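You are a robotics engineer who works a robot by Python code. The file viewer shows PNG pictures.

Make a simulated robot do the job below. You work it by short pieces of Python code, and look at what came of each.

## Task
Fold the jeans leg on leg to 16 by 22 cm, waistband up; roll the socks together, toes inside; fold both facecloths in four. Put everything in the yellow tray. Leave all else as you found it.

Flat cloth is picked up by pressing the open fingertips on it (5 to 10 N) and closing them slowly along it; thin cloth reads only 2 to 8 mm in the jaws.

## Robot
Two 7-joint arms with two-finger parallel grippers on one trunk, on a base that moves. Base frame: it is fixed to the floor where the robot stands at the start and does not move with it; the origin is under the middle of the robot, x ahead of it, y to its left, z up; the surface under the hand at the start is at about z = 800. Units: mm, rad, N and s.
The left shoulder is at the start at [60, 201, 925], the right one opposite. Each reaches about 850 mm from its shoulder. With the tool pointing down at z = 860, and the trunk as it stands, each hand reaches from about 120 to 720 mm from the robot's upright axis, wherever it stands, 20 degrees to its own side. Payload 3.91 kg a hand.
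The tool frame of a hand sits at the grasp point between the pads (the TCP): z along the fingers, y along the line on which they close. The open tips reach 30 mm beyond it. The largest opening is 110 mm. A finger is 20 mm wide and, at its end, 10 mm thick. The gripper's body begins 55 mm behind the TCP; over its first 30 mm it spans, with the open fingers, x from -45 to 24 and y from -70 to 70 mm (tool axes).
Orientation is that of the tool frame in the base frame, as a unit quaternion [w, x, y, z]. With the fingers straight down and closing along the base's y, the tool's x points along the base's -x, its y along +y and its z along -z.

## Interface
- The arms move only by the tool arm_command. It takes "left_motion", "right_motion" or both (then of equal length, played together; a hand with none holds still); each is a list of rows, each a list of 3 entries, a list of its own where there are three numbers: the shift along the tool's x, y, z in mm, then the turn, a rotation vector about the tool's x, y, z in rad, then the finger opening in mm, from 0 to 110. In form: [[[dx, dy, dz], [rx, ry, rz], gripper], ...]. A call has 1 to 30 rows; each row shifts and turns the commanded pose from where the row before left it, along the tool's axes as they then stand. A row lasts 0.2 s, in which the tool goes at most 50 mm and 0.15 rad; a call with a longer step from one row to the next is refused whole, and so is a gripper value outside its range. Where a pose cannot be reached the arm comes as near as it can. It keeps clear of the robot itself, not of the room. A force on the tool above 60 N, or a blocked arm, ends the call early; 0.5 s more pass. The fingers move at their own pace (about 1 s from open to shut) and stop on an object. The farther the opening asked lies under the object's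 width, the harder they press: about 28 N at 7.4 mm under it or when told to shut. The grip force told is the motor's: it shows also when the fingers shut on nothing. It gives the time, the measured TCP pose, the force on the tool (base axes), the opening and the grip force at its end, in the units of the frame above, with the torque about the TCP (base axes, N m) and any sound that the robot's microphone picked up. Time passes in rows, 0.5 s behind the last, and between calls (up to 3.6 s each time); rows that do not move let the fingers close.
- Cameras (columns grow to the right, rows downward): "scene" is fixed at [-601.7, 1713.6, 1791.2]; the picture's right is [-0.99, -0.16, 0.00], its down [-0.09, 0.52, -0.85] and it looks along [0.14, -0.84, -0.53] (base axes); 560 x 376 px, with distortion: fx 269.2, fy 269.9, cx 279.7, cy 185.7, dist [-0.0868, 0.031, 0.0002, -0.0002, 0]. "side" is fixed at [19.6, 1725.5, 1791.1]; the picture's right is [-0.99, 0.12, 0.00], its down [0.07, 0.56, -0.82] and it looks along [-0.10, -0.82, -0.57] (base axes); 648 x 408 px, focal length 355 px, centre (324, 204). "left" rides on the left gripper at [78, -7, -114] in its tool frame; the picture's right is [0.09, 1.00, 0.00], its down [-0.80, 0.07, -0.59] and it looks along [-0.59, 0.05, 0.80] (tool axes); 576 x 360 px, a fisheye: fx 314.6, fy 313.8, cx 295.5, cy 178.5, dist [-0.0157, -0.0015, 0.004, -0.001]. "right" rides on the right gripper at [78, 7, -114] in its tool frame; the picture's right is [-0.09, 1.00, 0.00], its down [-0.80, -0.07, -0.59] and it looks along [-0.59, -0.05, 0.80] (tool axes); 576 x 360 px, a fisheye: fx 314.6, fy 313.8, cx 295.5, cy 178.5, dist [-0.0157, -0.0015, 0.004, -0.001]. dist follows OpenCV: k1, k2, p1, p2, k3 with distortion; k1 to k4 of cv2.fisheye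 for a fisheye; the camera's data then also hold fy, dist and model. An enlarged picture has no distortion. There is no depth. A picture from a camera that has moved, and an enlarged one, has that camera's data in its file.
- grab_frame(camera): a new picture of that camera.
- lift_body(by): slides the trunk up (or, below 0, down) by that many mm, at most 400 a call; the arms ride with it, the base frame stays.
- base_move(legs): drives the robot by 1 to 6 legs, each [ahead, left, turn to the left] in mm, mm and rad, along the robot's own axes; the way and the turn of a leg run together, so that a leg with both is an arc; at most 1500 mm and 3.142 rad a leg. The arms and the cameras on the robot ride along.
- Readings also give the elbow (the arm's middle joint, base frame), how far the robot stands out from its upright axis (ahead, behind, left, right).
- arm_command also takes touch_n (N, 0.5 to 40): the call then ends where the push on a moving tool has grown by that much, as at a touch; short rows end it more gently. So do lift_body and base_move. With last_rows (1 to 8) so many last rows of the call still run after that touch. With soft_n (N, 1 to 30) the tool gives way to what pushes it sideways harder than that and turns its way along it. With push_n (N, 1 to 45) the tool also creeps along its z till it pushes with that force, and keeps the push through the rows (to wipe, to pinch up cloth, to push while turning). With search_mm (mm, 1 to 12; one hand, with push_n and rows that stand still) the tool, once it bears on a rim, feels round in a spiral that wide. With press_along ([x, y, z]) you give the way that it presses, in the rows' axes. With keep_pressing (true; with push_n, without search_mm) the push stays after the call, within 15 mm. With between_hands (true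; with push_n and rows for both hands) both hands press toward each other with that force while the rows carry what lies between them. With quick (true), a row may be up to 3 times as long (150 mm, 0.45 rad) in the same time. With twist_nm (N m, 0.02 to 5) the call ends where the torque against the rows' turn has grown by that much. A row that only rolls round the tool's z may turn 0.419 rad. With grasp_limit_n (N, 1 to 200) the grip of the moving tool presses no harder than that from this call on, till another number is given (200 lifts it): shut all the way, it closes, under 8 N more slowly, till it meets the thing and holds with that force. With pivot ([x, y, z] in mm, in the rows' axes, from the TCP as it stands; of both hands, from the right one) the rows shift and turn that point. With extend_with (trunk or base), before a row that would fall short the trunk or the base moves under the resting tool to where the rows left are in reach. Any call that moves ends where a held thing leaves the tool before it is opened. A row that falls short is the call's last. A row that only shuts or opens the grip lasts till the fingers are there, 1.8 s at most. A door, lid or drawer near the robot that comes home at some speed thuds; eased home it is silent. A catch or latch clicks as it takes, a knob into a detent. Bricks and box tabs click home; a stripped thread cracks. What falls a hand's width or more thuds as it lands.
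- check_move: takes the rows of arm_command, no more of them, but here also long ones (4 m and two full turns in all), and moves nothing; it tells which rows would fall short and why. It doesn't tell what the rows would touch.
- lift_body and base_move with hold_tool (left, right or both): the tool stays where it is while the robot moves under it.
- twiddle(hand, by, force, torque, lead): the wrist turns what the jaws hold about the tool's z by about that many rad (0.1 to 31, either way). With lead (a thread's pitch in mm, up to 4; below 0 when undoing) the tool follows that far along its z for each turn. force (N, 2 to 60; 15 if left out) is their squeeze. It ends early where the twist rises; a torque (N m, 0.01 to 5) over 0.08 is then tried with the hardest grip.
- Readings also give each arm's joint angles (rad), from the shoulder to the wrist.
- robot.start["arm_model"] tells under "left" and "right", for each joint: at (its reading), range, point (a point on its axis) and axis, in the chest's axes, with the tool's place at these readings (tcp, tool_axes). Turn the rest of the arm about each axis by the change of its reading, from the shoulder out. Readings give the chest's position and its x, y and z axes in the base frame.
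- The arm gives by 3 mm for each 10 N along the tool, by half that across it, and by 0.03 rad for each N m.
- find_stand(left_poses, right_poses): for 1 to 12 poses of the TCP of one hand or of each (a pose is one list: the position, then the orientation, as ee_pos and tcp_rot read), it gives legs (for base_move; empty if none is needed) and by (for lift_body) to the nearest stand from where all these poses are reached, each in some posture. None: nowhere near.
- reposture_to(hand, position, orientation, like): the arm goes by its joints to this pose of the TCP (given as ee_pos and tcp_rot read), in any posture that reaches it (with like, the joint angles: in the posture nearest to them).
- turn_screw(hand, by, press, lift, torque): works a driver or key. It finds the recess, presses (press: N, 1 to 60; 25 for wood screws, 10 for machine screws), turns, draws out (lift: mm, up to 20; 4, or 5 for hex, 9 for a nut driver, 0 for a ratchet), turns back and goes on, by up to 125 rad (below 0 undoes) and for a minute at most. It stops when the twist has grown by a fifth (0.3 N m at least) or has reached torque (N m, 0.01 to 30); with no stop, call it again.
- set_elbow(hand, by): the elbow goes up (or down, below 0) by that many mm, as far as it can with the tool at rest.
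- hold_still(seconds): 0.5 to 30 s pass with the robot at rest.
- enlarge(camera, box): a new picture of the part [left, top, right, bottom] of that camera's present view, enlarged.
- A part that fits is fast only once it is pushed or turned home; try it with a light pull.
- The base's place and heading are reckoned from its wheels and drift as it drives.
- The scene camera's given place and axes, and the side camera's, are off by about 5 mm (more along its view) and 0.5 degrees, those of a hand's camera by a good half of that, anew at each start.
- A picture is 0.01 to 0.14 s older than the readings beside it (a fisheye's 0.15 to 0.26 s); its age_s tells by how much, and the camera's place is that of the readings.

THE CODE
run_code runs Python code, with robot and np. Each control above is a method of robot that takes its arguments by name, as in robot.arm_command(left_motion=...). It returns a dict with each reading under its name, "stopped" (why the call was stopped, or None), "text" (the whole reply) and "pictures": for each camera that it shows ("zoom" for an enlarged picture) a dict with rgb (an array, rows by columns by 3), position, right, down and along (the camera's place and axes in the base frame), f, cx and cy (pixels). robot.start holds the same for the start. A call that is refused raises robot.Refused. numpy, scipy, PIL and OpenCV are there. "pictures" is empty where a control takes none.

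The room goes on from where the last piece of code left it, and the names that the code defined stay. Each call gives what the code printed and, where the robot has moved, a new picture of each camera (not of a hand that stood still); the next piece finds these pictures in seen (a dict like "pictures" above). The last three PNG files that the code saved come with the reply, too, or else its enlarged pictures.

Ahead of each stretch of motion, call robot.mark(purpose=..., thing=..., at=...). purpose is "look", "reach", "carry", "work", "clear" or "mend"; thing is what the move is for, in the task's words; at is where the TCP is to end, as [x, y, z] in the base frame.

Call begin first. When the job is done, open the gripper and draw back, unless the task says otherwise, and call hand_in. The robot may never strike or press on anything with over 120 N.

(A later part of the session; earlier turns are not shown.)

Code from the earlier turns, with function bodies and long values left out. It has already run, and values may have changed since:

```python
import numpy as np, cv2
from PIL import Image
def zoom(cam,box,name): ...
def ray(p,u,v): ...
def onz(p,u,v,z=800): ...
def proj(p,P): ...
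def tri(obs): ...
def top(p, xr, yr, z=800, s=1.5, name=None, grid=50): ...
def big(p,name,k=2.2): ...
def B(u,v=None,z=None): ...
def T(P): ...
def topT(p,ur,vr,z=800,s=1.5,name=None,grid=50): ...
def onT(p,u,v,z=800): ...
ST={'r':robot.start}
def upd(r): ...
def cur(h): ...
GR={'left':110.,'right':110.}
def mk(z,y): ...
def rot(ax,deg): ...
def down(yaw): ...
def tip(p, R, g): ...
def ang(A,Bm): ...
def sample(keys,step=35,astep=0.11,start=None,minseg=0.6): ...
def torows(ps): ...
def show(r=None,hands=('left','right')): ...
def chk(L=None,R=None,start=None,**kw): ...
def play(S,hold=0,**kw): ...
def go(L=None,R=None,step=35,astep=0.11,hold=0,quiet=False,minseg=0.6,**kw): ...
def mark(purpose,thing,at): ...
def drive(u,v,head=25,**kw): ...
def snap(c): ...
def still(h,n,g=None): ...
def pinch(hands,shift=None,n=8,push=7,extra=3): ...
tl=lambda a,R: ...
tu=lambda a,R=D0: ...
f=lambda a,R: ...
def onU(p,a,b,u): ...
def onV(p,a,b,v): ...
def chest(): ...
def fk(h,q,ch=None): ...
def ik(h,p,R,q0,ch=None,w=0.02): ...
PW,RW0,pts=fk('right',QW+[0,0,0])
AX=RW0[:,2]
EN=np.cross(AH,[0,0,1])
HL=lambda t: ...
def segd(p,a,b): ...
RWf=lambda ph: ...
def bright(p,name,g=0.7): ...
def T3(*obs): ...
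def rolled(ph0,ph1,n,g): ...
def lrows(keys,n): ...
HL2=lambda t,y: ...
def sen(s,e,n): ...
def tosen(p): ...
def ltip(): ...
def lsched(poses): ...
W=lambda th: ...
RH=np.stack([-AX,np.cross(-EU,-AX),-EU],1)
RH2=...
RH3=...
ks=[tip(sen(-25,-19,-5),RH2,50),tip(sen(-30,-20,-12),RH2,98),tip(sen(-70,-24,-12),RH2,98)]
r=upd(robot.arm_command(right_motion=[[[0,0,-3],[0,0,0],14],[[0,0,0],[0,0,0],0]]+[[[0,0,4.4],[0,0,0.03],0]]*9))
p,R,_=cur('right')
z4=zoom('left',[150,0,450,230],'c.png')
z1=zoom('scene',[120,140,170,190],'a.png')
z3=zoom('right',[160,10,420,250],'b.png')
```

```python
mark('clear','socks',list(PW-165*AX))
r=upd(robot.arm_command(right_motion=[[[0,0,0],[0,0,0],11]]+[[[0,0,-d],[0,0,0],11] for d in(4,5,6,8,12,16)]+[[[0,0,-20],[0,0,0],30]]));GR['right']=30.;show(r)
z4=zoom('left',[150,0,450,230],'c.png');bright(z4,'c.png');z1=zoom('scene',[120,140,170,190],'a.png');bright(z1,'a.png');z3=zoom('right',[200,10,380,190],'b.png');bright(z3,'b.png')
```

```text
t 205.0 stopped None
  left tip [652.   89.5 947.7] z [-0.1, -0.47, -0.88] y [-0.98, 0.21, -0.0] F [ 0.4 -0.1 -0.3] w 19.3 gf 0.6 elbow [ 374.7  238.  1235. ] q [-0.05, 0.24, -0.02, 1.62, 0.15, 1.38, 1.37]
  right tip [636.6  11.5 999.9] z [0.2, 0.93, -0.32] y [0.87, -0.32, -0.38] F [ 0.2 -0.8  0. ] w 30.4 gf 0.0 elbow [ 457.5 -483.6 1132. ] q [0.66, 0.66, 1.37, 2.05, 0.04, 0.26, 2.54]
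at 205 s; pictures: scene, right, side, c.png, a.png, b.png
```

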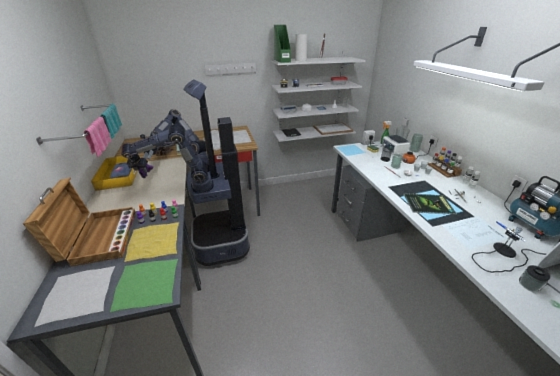

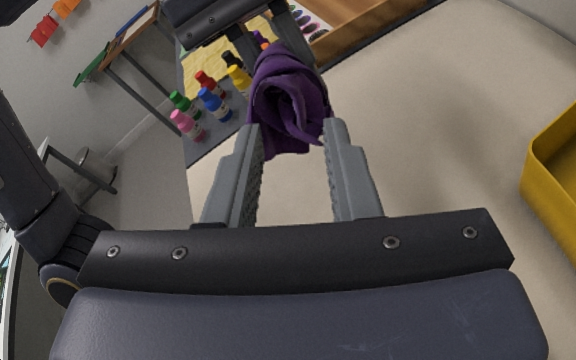

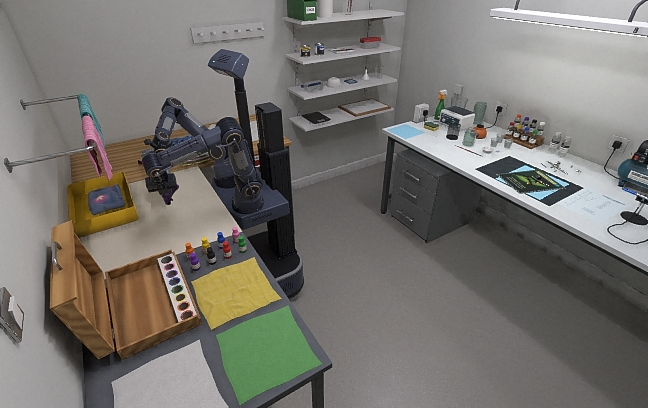

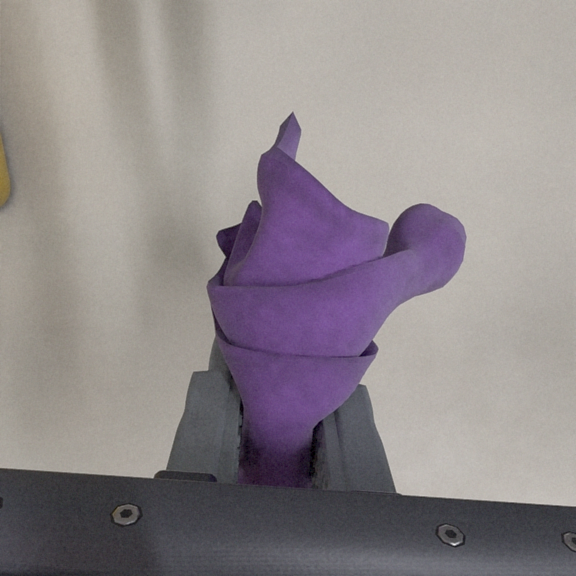

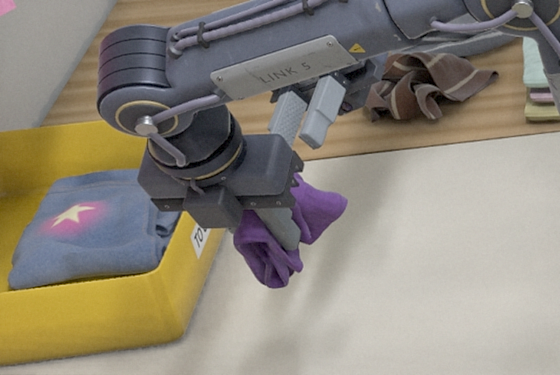

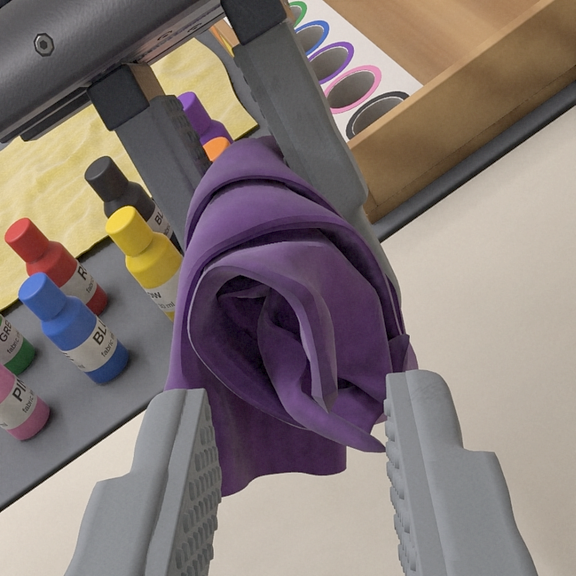

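```python
mark('mend','socks',list(PW-84*AX))
r=upd(robot.arm_command(right_motion=[[[0,0,14],[0,0,-0.07],24]]*3+[[[0,0,8],[0,0,0],22],[[0,0,0],[0,0,0],0]]));GR['right']=0.;show(r,['right'])
r=upd(robot.arm_command(right_motion=[[[0,0,0],[0,0,0],0]]*2+[[[0,0,4],[0,0,0.03],0]]*8,left_motion=still('left',10,33)));GR['left']=33.;show(r);p,R,_=cur('right');print(tosen(p+30*R[:,2]),tosen(ltip()))
z4=zoom('left',[150,0,450,230],'c.png');bright(z4,'c.png');z1=zoom('scene',[120,140,170,190],'a.png');bright(z1,'a.png');z3=zoom('side',[135,160,195,215],'b.png');bright(z3,'b.png')
```

```text
t 206.7 stopped None
  right tip [646.5  58.2 984.2] z [0.2, 0.93, -0.32] y [0.94, -0.27, -0.19] F [ 0.1 -1.3  0.8] w 2.4 gf 28.6 elbow [ 498.5 -447.6 1130. ] q [0.43, 0.72, 1.21, 2.0, -0.07, 0.15, 2.43]
t 209.5 stopped None
  left tip [651.8  90.8 948. ] z [-0.1, -0.47, -0.88] y [-0.98, 0.21, -0.0] F [-0.2  1.3 -0.3] w 33.4 gf 0.2 elbow [ 373.8  238.4 1235. ] q [-0.05, 0.24, -0.02, 1.62, 0.15, 1.38, 1.37]
  right tip [653.2  87.2 974.6] z [0.2, 0.92, -0.32] y [0.86, -0.33, -0.4] F [ 0.5 -2.8  0.2] w 2.4 gf 27.9 elbow [ 515.1 -416.8 1136. ] q [0.28, 0.74, 1.08, 1.96, 0.05, 0.1, 2.56]
[-80.8   0.5   0.8] [-69.2 -23.7  -1.4]
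at 210 s; pictures: scene, right, left, side, c.png, a.png, b.png
```

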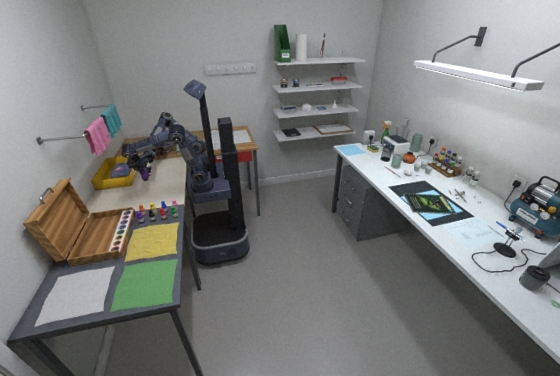

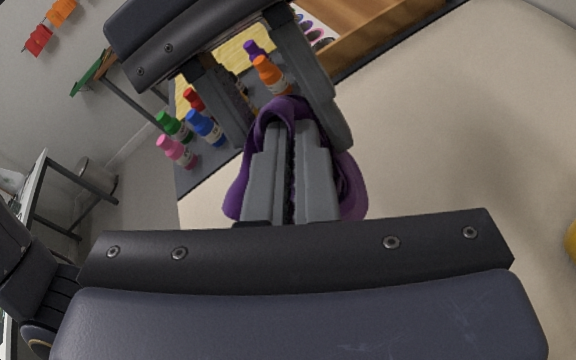

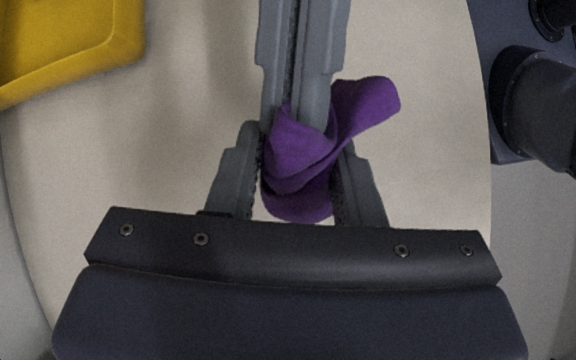

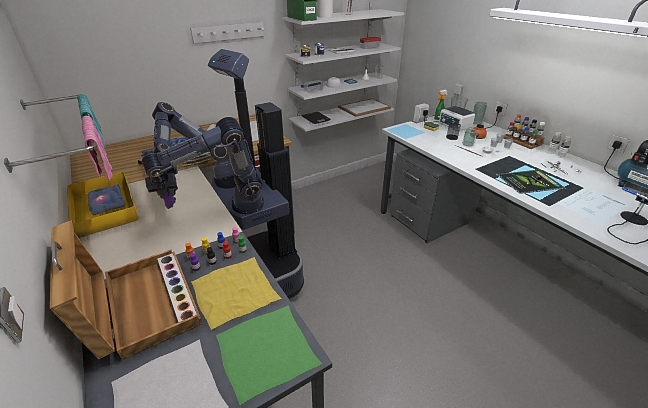

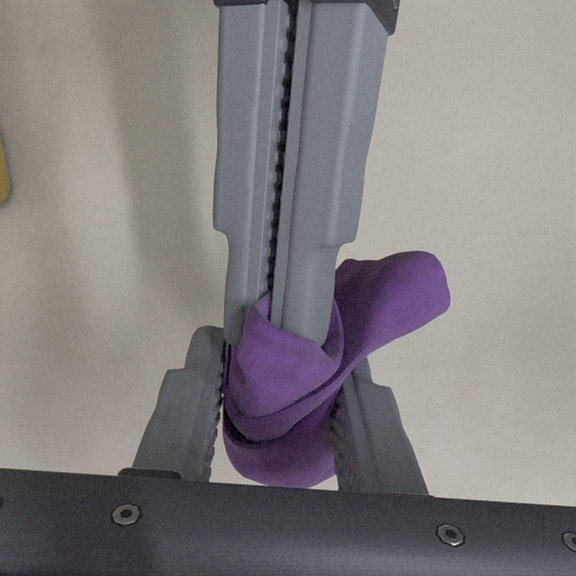

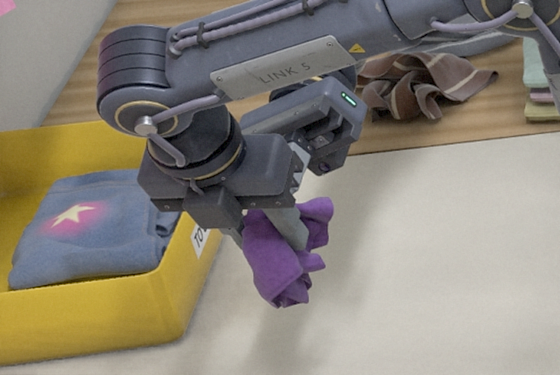

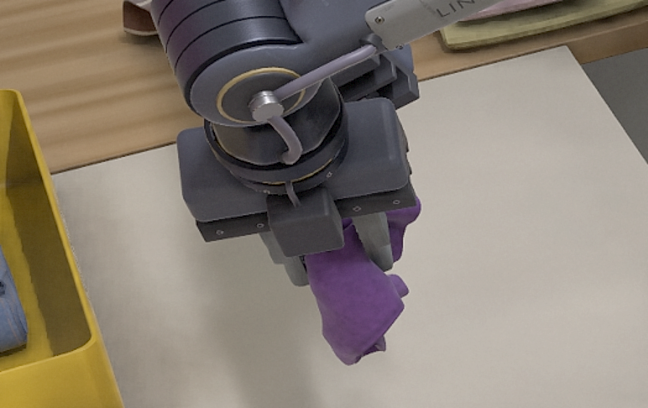

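```python
import inspect
print(cur('left')); print(cur('right')); print(GR)
```

```text
(array([654.9, 104.9, 974.3]), array([[-0.2, -1. , -0.1],
       [-0.9,  0.2, -0.5],
       [ 0.5, -0. , -0.9]]), 33.0)
(array([647.3,  59.4, 984.3]), array([[ 0.5,  0.9,  0.2],
       [ 0.2, -0.3,  0.9],
       [ 0.9, -0.4, -0.3]]), 0.0)
{'left': 33.0, 'right': 0.0}
at 210 s; pictures: none, as the robot has not moved
```

```python
pl=snap('left');pr=snap('right');ps=snap('side');pc=snap('scene')
big(pl,'l.png');big(pr,'r.png')
c=proj(ps,B(652,100,930));print(c)
zs=zoom('side',[int(c[0]-50),int(c[1]-40),int(c[0]+50),int(c[1]+40)],'s.png')
```

```text
[166.3 199.3]
at 212 s; pictures: l.png, r.png, s.png
```

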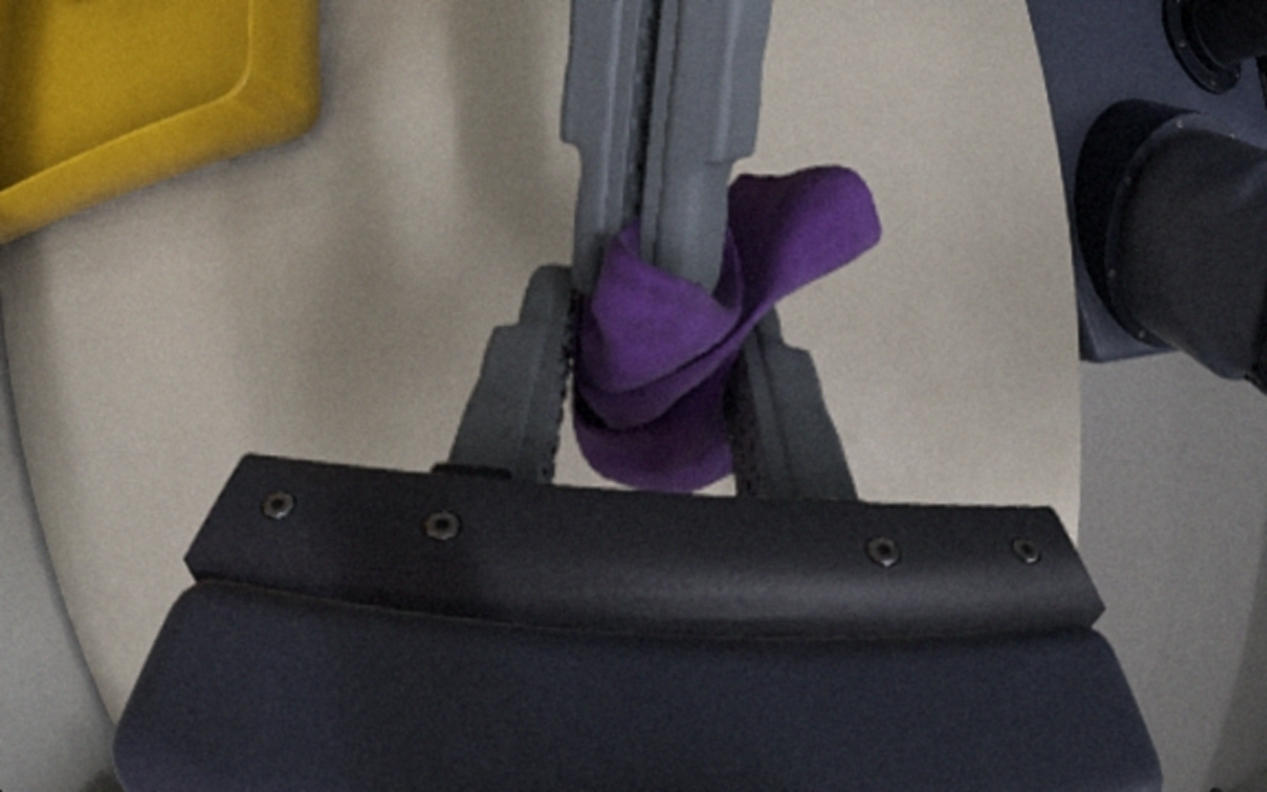

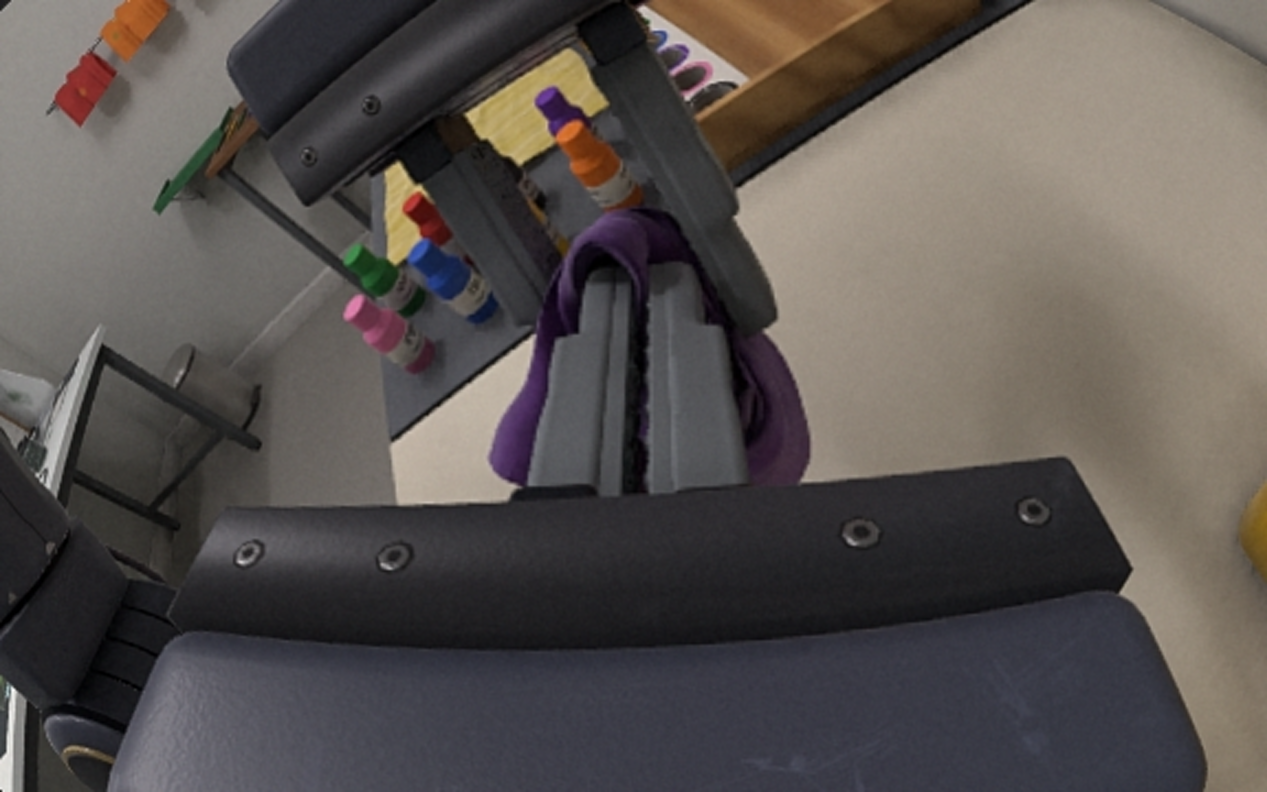

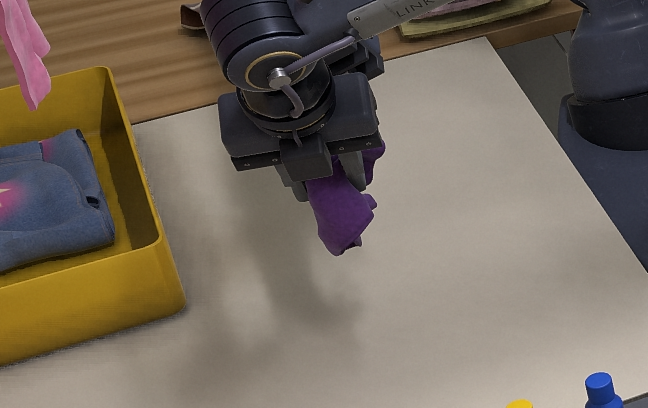

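```python
c=proj(pc,B(652,100,930));print(c)
zc=zoom('scene',[int(c[0]-30),int(c[1]-22),int(c[0]+30),int(c[1]+22)],'c.png')
c=proj(ps,B(652,100,930))
zs=zoom('side',[int(c[0]-27),int(c[1]-18),int(c[0]+27),int(c[1]+18)],'s.png')
bright(zs,'s.png',0.6);bright(zc,'c.png',0.6)
zl=zoom('left',[220,50,420,240],'l.png');bright(zl,'l.png',0.6)
for h in ['left','right']:
    p,R,g=cur(h)
    for sgn in (1,-1):
        P=p+30*R[:,2]+sgn*R[:,1]*(g/2+5)
        print(h,P,proj(zs,B(P)),proj(zc,B(P)),proj(zl,B(P)))
```

```text
[141.5 175.5]
left [630.8  95.4 947.9] [370.5 147.2] [312.  166.4] [316.5 293.8]
left [672.8  86.3 948. ] [251.  167.7] [255.7 167.9] [100. 277.]
right [657.5  85.5 972.6] [276. 101.] [268.3 137.2] [176.6 259.9]
right [649.   88.8 976.6] [298.6  89.5] [278.1 133.1] [231.5 272.2]
at 212 s; pictures: s.png, c.png, l.png
```

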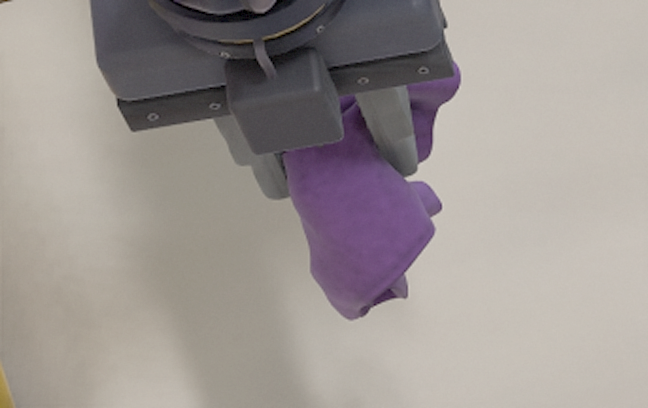

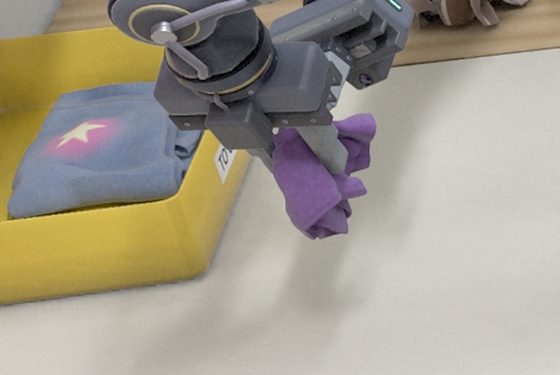

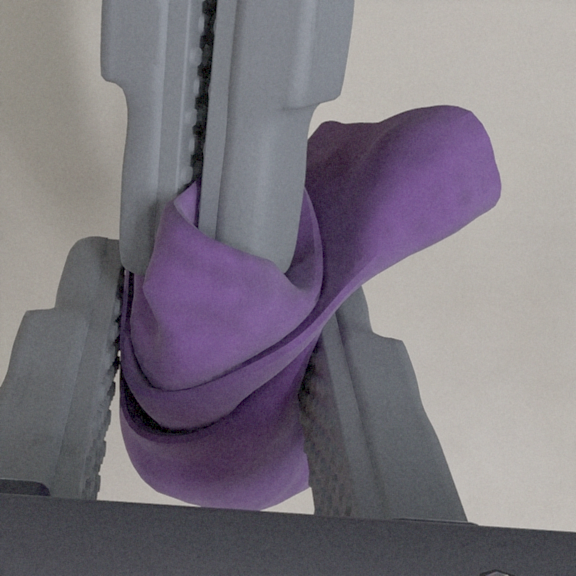

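```python
os_=np.array([25,27]);oc=np.array([26,6])
def t2(a,b): return T3((zs,*(np.array(a)-os_)),(zc,*(np.array(b)-oc)))
print('near tip',t2((400,172),(338,172)))
print('low end',t2((355,318),(315,238)))
print('low corner2',t2((405,297),(346,232)))
print('cuffA',t2((440,205),(366,190)))
print('fold corner',t2((434,228),(341,198)))
print('cuffB top',t2((458,68),(372,117)))
print('cuffB low',t2((428,155),(368,165)))
print('cuffB L+side',T3((zs,*(np.array((458,68))-os_)),(zl,470,110)))
for z in (870,890,910,930,950): print(z,onT(zl,230,508,z))
print(T(pl['position']),T(pr['position']))
print('top edge',T3((zl,180,425),(pr,655/2.2,210/2.2)))
```

```text
near tip ([630.0, 99.0, 950.0], [0.2, 0.2])
low end ([660.0, 102.0, 896.0], [0.8, 0.8])
low corner2 ([640.0, 91.0, 892.0], [0.8, 0.8])
cuffA ([618.0, 85.0, 924.0], [0.6, 0.6])
fold corner ([626.0, 129.0, 941.0], [1.0, 1.0])
cuffB top ([598.0, 89.0, 985.0], [3.1, 3.1])
cuffB low ([615.0, 68.0, 937.0], [0.6, 0.6])
cuffB L+side ([600.0, 67.0, 968.0], [4.1, 4.1])
870 [651.8 159.5 870. ]
890 [652.3 153.6 890. ]
910 [652.8 147.7 910. ]
930 [653.3 141.8 930. ]
950 [653.8 135.8 950. ]
[ 657.8   88.5 1110.1] [ 668.2  -32.1 1085.1]
top edge ([664.0, 113.0, 975.0], [2.8, 2.8])
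at 212 s; pictures: none, as the robot has not moved
```

```python
pL,RLc,_=cur('left')
tgt=pL+np.array([-1,5,-8.])
mark('work','socks',tgt)
r=go(L=[(pL+np.array([-1,4,-6.]),RLc,33),(tgt,RLc,13)],minseg=2,hold=2)
show(r)
zs=zoom('side',[int(c[0]-27),int(c[1]-18),int(c[0]+27),int(c[1]+18)],'s.png');bright(zs,'s.png',0.6)
cc=proj(pc,B(652,100,930));zc=zoom('scene',[int(cc[0]-22),int(cc[1]-15),int(cc[0]+22),int(cc[1]+15)],'c.png');bright(zc,'c.png',0.6)
zl=zoom('left',[220,50,420,240],'l.png');bright(zl,'l.png',0.6)
```

```text
t 214.1 stopped None
  left tip [651.1  95.4 939.8] z [-0.1, -0.46, -0.88] y [-0.98, 0.21, 0.0] F [ 0.6 -0.2  0.6] w 14.4 gf 6.0 elbow [ 375.5  239.8 1234. ] q [-0.04, 0.24, -0.03, 1.63, 0.15, 1.37, 1.35]
t 214.1 stopped None
  left tip [651.1  95.4 939.8] z [-0.1, -0.46, -0.88] y [-0.98, 0.21, 0.0] F [ 0.6 -0.2  0.6] w 14.4 gf 6.0 elbow [ 375.5  239.8 1234. ] q [-0.04, 0.24, -0.03, 1.63, 0.15, 1.37, 1.35]
  right tip [653.2  87.6 973.8] z [0.2, 0.92, -0.32] y [0.86, -0.33, -0.4] F [-0.1 -1.1  0.2] w 2.4 gf 28.2 elbow [ 515.1 -416.8 1136. ] q [0.27, 0.75, 1.08, 1.96, 0.05, 0.1, 2.56]
at 215 s; pictures: scene, left, side, s.png, c.png, l.png
```

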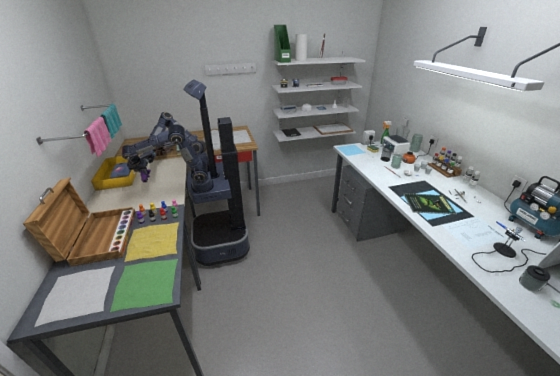

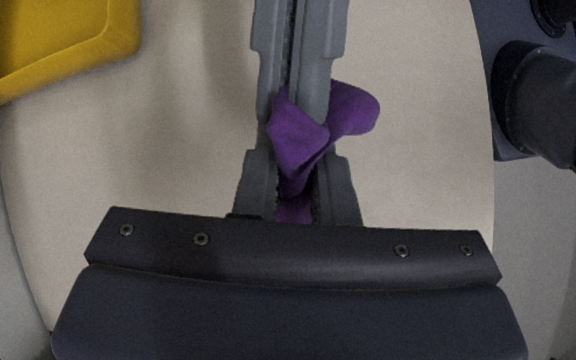

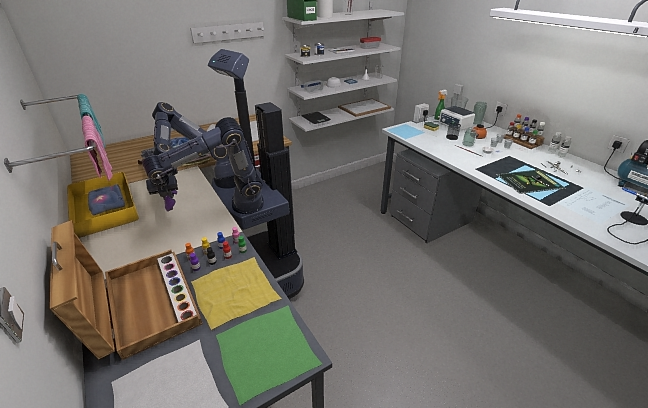

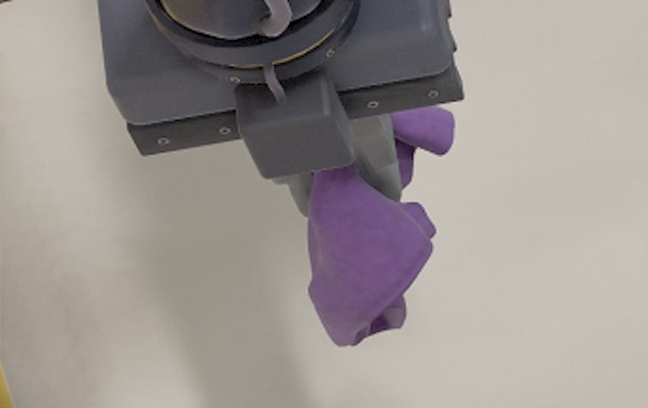

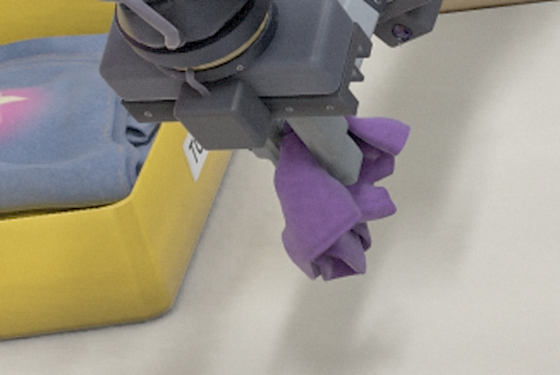

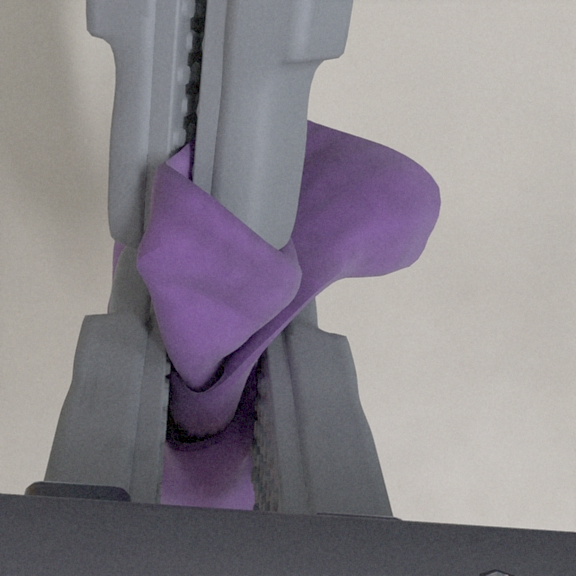

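```python
pL,RLc,_=cur('left');pR,RRc,_=cur('right')
end=pR-AX*95
mark('clear','socks',end)
r=go(L=[(pL,RLc,9.5),(pL,RLc,9.5),(pL,RLc,9.5),(pL,RLc,9.5)],R=[(pR,RRc,0),(pR-AX*1,RRc,10),(pR-AX*35,RRc,10),(end,RRc,10)],step=[10,10,10,25],minseg=1.5)
zs=zoom('side',[int(c[0]-27),int(c[1]-18),int(c[0]+27),int(c[1]+18)],'s.png');bright(zs,'s.png',0.6)
zc=zoom('scene',[int(cc[0]-22),int(cc[1]-15),int(cc[0]+22),int(cc[1]+15)],'c.png');bright(zc,'c.png',0.6)
zr=zoom('right',[190,20,430,230],'r.png');bright(zr,'r.png',0.6)
```

```text
t 217.4 stopped None
  left tip [650.6  94.5 939.5] z [-0.1, -0.47, -0.88] y [-0.98, 0.21, 0.0] F [ 0.5 -0.1  0. ] w 12.6 gf 12.3 elbow [ 376.4  239.3 1234. ] q [-0.04, 0.24, -0.03, 1.63, 0.15, 1.37, 1.35]
  right tip [ 633.6   -0.9 1003.8] z [0.2, 0.93, -0.32] y [0.85, -0.33, -0.4] F [ 0.3 -1.2  0.2] w 8.8 gf 0.1 elbow [ 446.5 -492.9 1131. ] q [0.73, 0.65, 1.42, 2.07, 0.05, 0.3, 2.56]
at 217 s; pictures: scene, right, side, s.png, c.png, r.png
```

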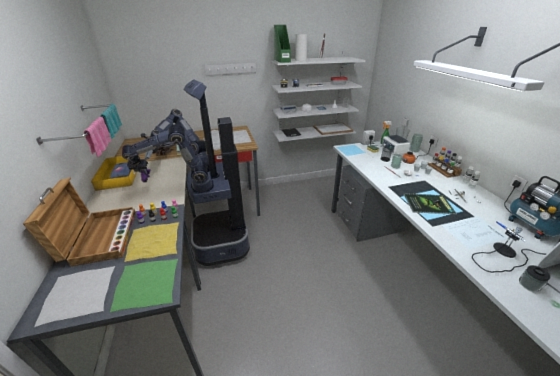

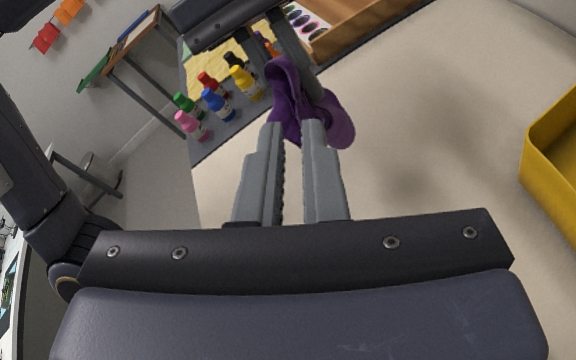

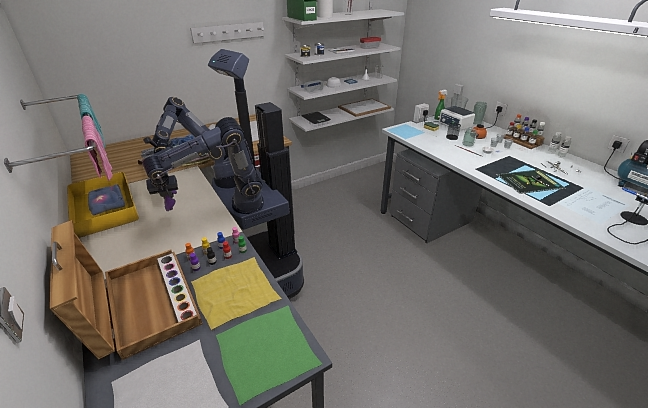

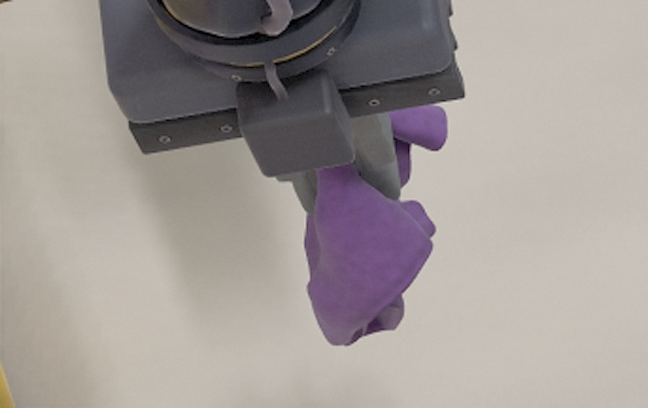

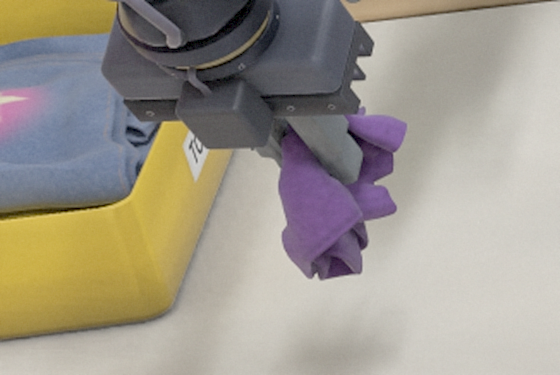

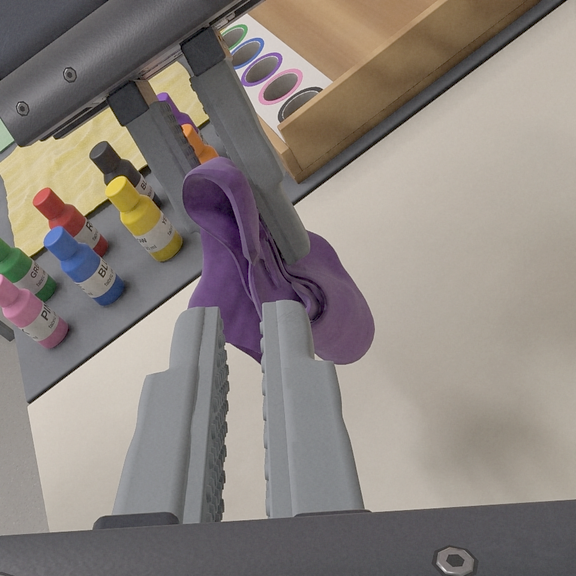

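```python
zl=zoom('left',[200,30,420,240],'l.png');bright(zl,'l.png',0.6)
z1=zoom('side',[55,85,165,185],'a.png')
z2=zoom('side',[100,250,330,408],'b.png')
```

```text
at 217 s; pictures: l.png, a.png, b.png
```

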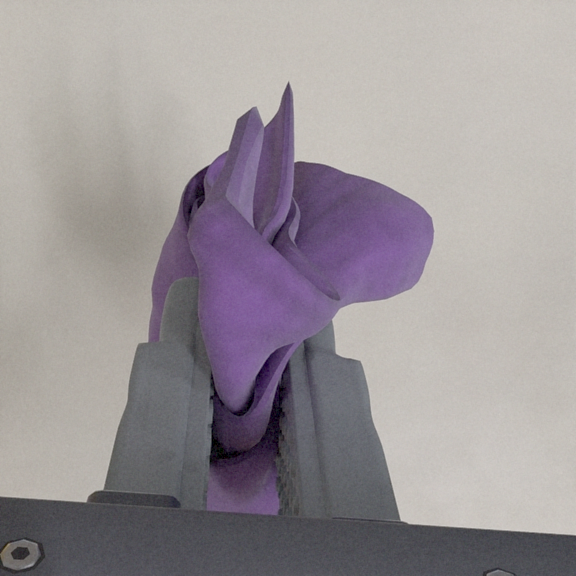

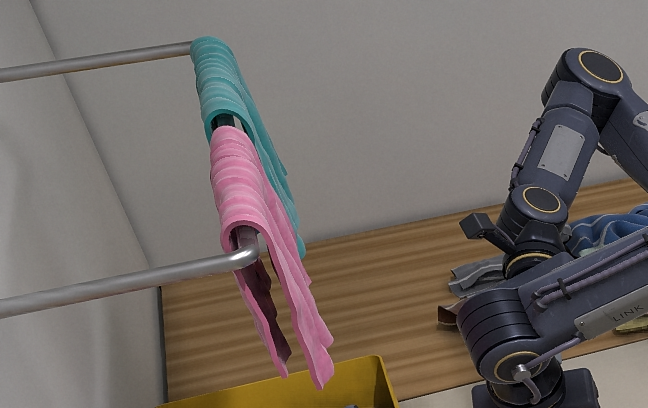

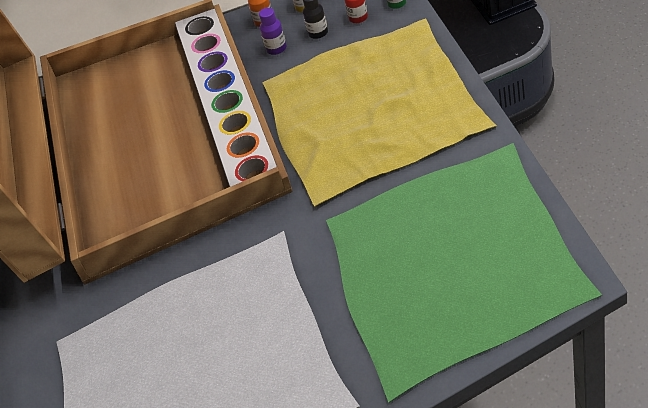

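```python
import os
print(robot.start.keys())
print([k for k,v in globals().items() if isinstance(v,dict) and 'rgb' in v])
print(sorted(os.listdir('.')))
sp=robot.start['pictures']
print(sp.keys())
big(sp['left'],'a.png',2);big(sp['right'],'b.png',2)
a=sp['side']['rgb'][130:408,40:340];Image.fromarray(cv2.resize(a,None,fx=3.5,fy=3.5,interpolation=cv2.INTER_CUBIC)).save('c.png')
```

```text
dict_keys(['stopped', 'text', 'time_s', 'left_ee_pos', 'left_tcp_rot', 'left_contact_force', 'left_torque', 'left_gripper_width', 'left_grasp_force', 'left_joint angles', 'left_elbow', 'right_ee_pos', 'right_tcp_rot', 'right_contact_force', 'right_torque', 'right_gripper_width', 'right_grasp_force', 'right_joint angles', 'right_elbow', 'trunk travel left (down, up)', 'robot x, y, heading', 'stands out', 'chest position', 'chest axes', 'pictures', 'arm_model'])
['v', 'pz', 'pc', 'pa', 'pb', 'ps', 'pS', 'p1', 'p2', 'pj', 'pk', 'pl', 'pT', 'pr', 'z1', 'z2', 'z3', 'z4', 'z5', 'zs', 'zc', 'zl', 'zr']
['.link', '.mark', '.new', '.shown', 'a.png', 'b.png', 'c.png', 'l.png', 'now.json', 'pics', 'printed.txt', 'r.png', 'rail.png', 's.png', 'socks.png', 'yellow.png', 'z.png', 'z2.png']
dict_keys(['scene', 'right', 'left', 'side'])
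at 217 s; pictures: a.png, b.png, c.png
```

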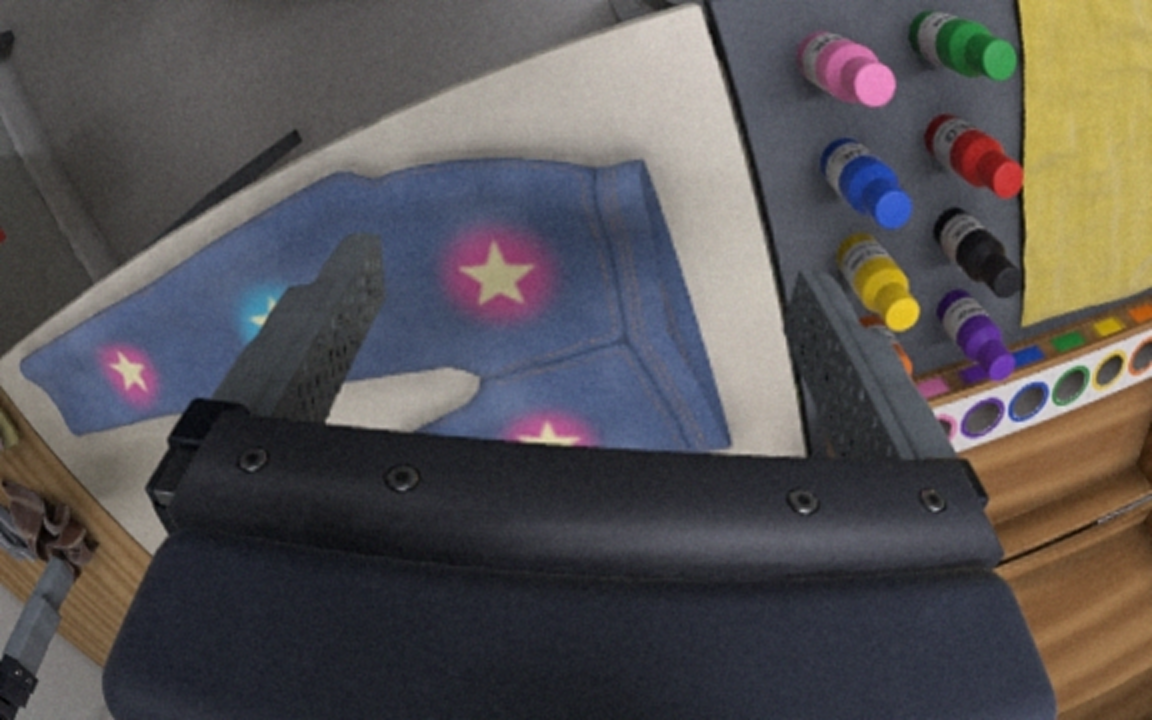

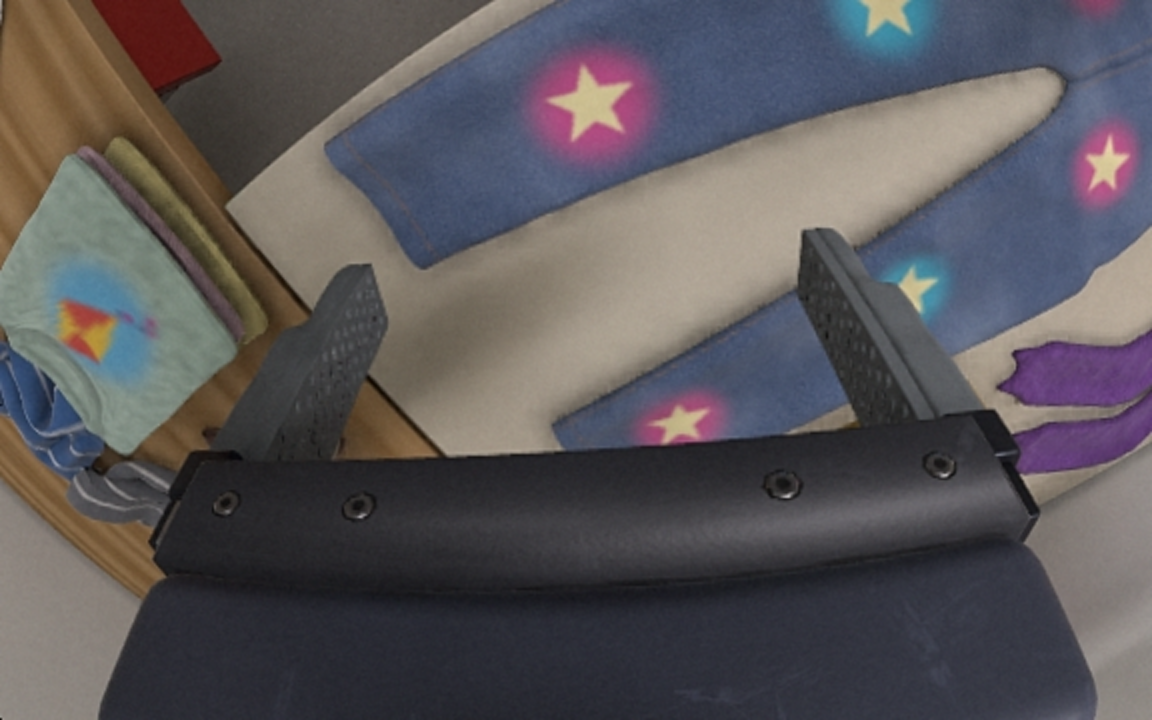

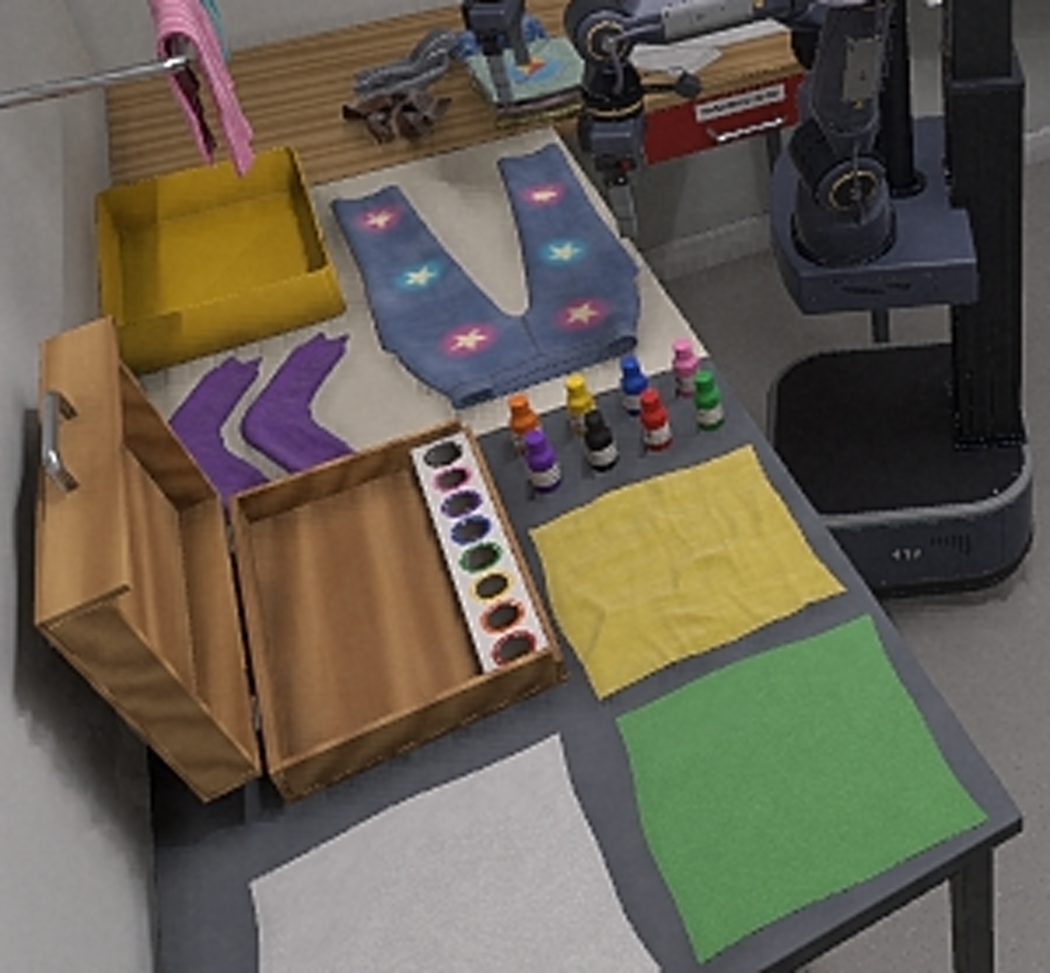

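```python
for j in robot.start['arm_model']['right']['joints'] if 'joints' in robot.start['arm_model']['right'] else []: print(j)
print(ST['r']['trunk travel left (down, up)'],ST['r']['stands out'],T(ST['r']['chest position']))
pL,RLc,_=cur('left');pR,RRc,_=cur('right')
print(RLc.round(2),RRc.round(2))
R0=rot('z',12)@RLc;print(R0.round(2))
RB=rot('z',-12)@rot('v',-35)@rot('u',45)@R0;print(RB.round(2))
def pts(tp,R):
    t=np.array(tp,float)
    out={}
    for n,q in {'cam':(78,-7,-144),'c1':(24,70,-85),'c2':(-45,70,-85),'c3':(24,-70,-85),'wrist':(0,0,-235)}.items(): out[n]=(t+R@np.array(q)).round(0).tolist()
    return out
print(pts((985,-95,835),RB))
```

```text
[-369.0, 221.0] [490.0, 290.0, 370.0, 500.0] [236.4 -71.4 924.2]
[[-0.2 -1.  -0.1]
 [-0.9  0.2 -0.5]
 [ 0.5  0.  -0.9]] [[ 0.5  0.8  0.2]
 [ 0.2 -0.3  0.9]
 [ 0.9 -0.4 -0.3]]
[[-0.  -1.  -0. ]
 [-0.9  0.  -0.5]
 [ 0.5  0.  -0.9]]
[[-0.  -0.8  0.6]
 [-1.   0.2  0.2]
 [-0.2 -0.6 -0.8]]
{'cam': [902.0, -196.0, 934.0], 'c1': [877.0, -120.0, 857.0], 'c2': [880.0, -53.0, 873.0], 'c3': [990.0, -144.0, 936.0], 'wrist': [846.0, -134.0, 1020.0]}
at 217 s; pictures: none, as the robot has not moved
```

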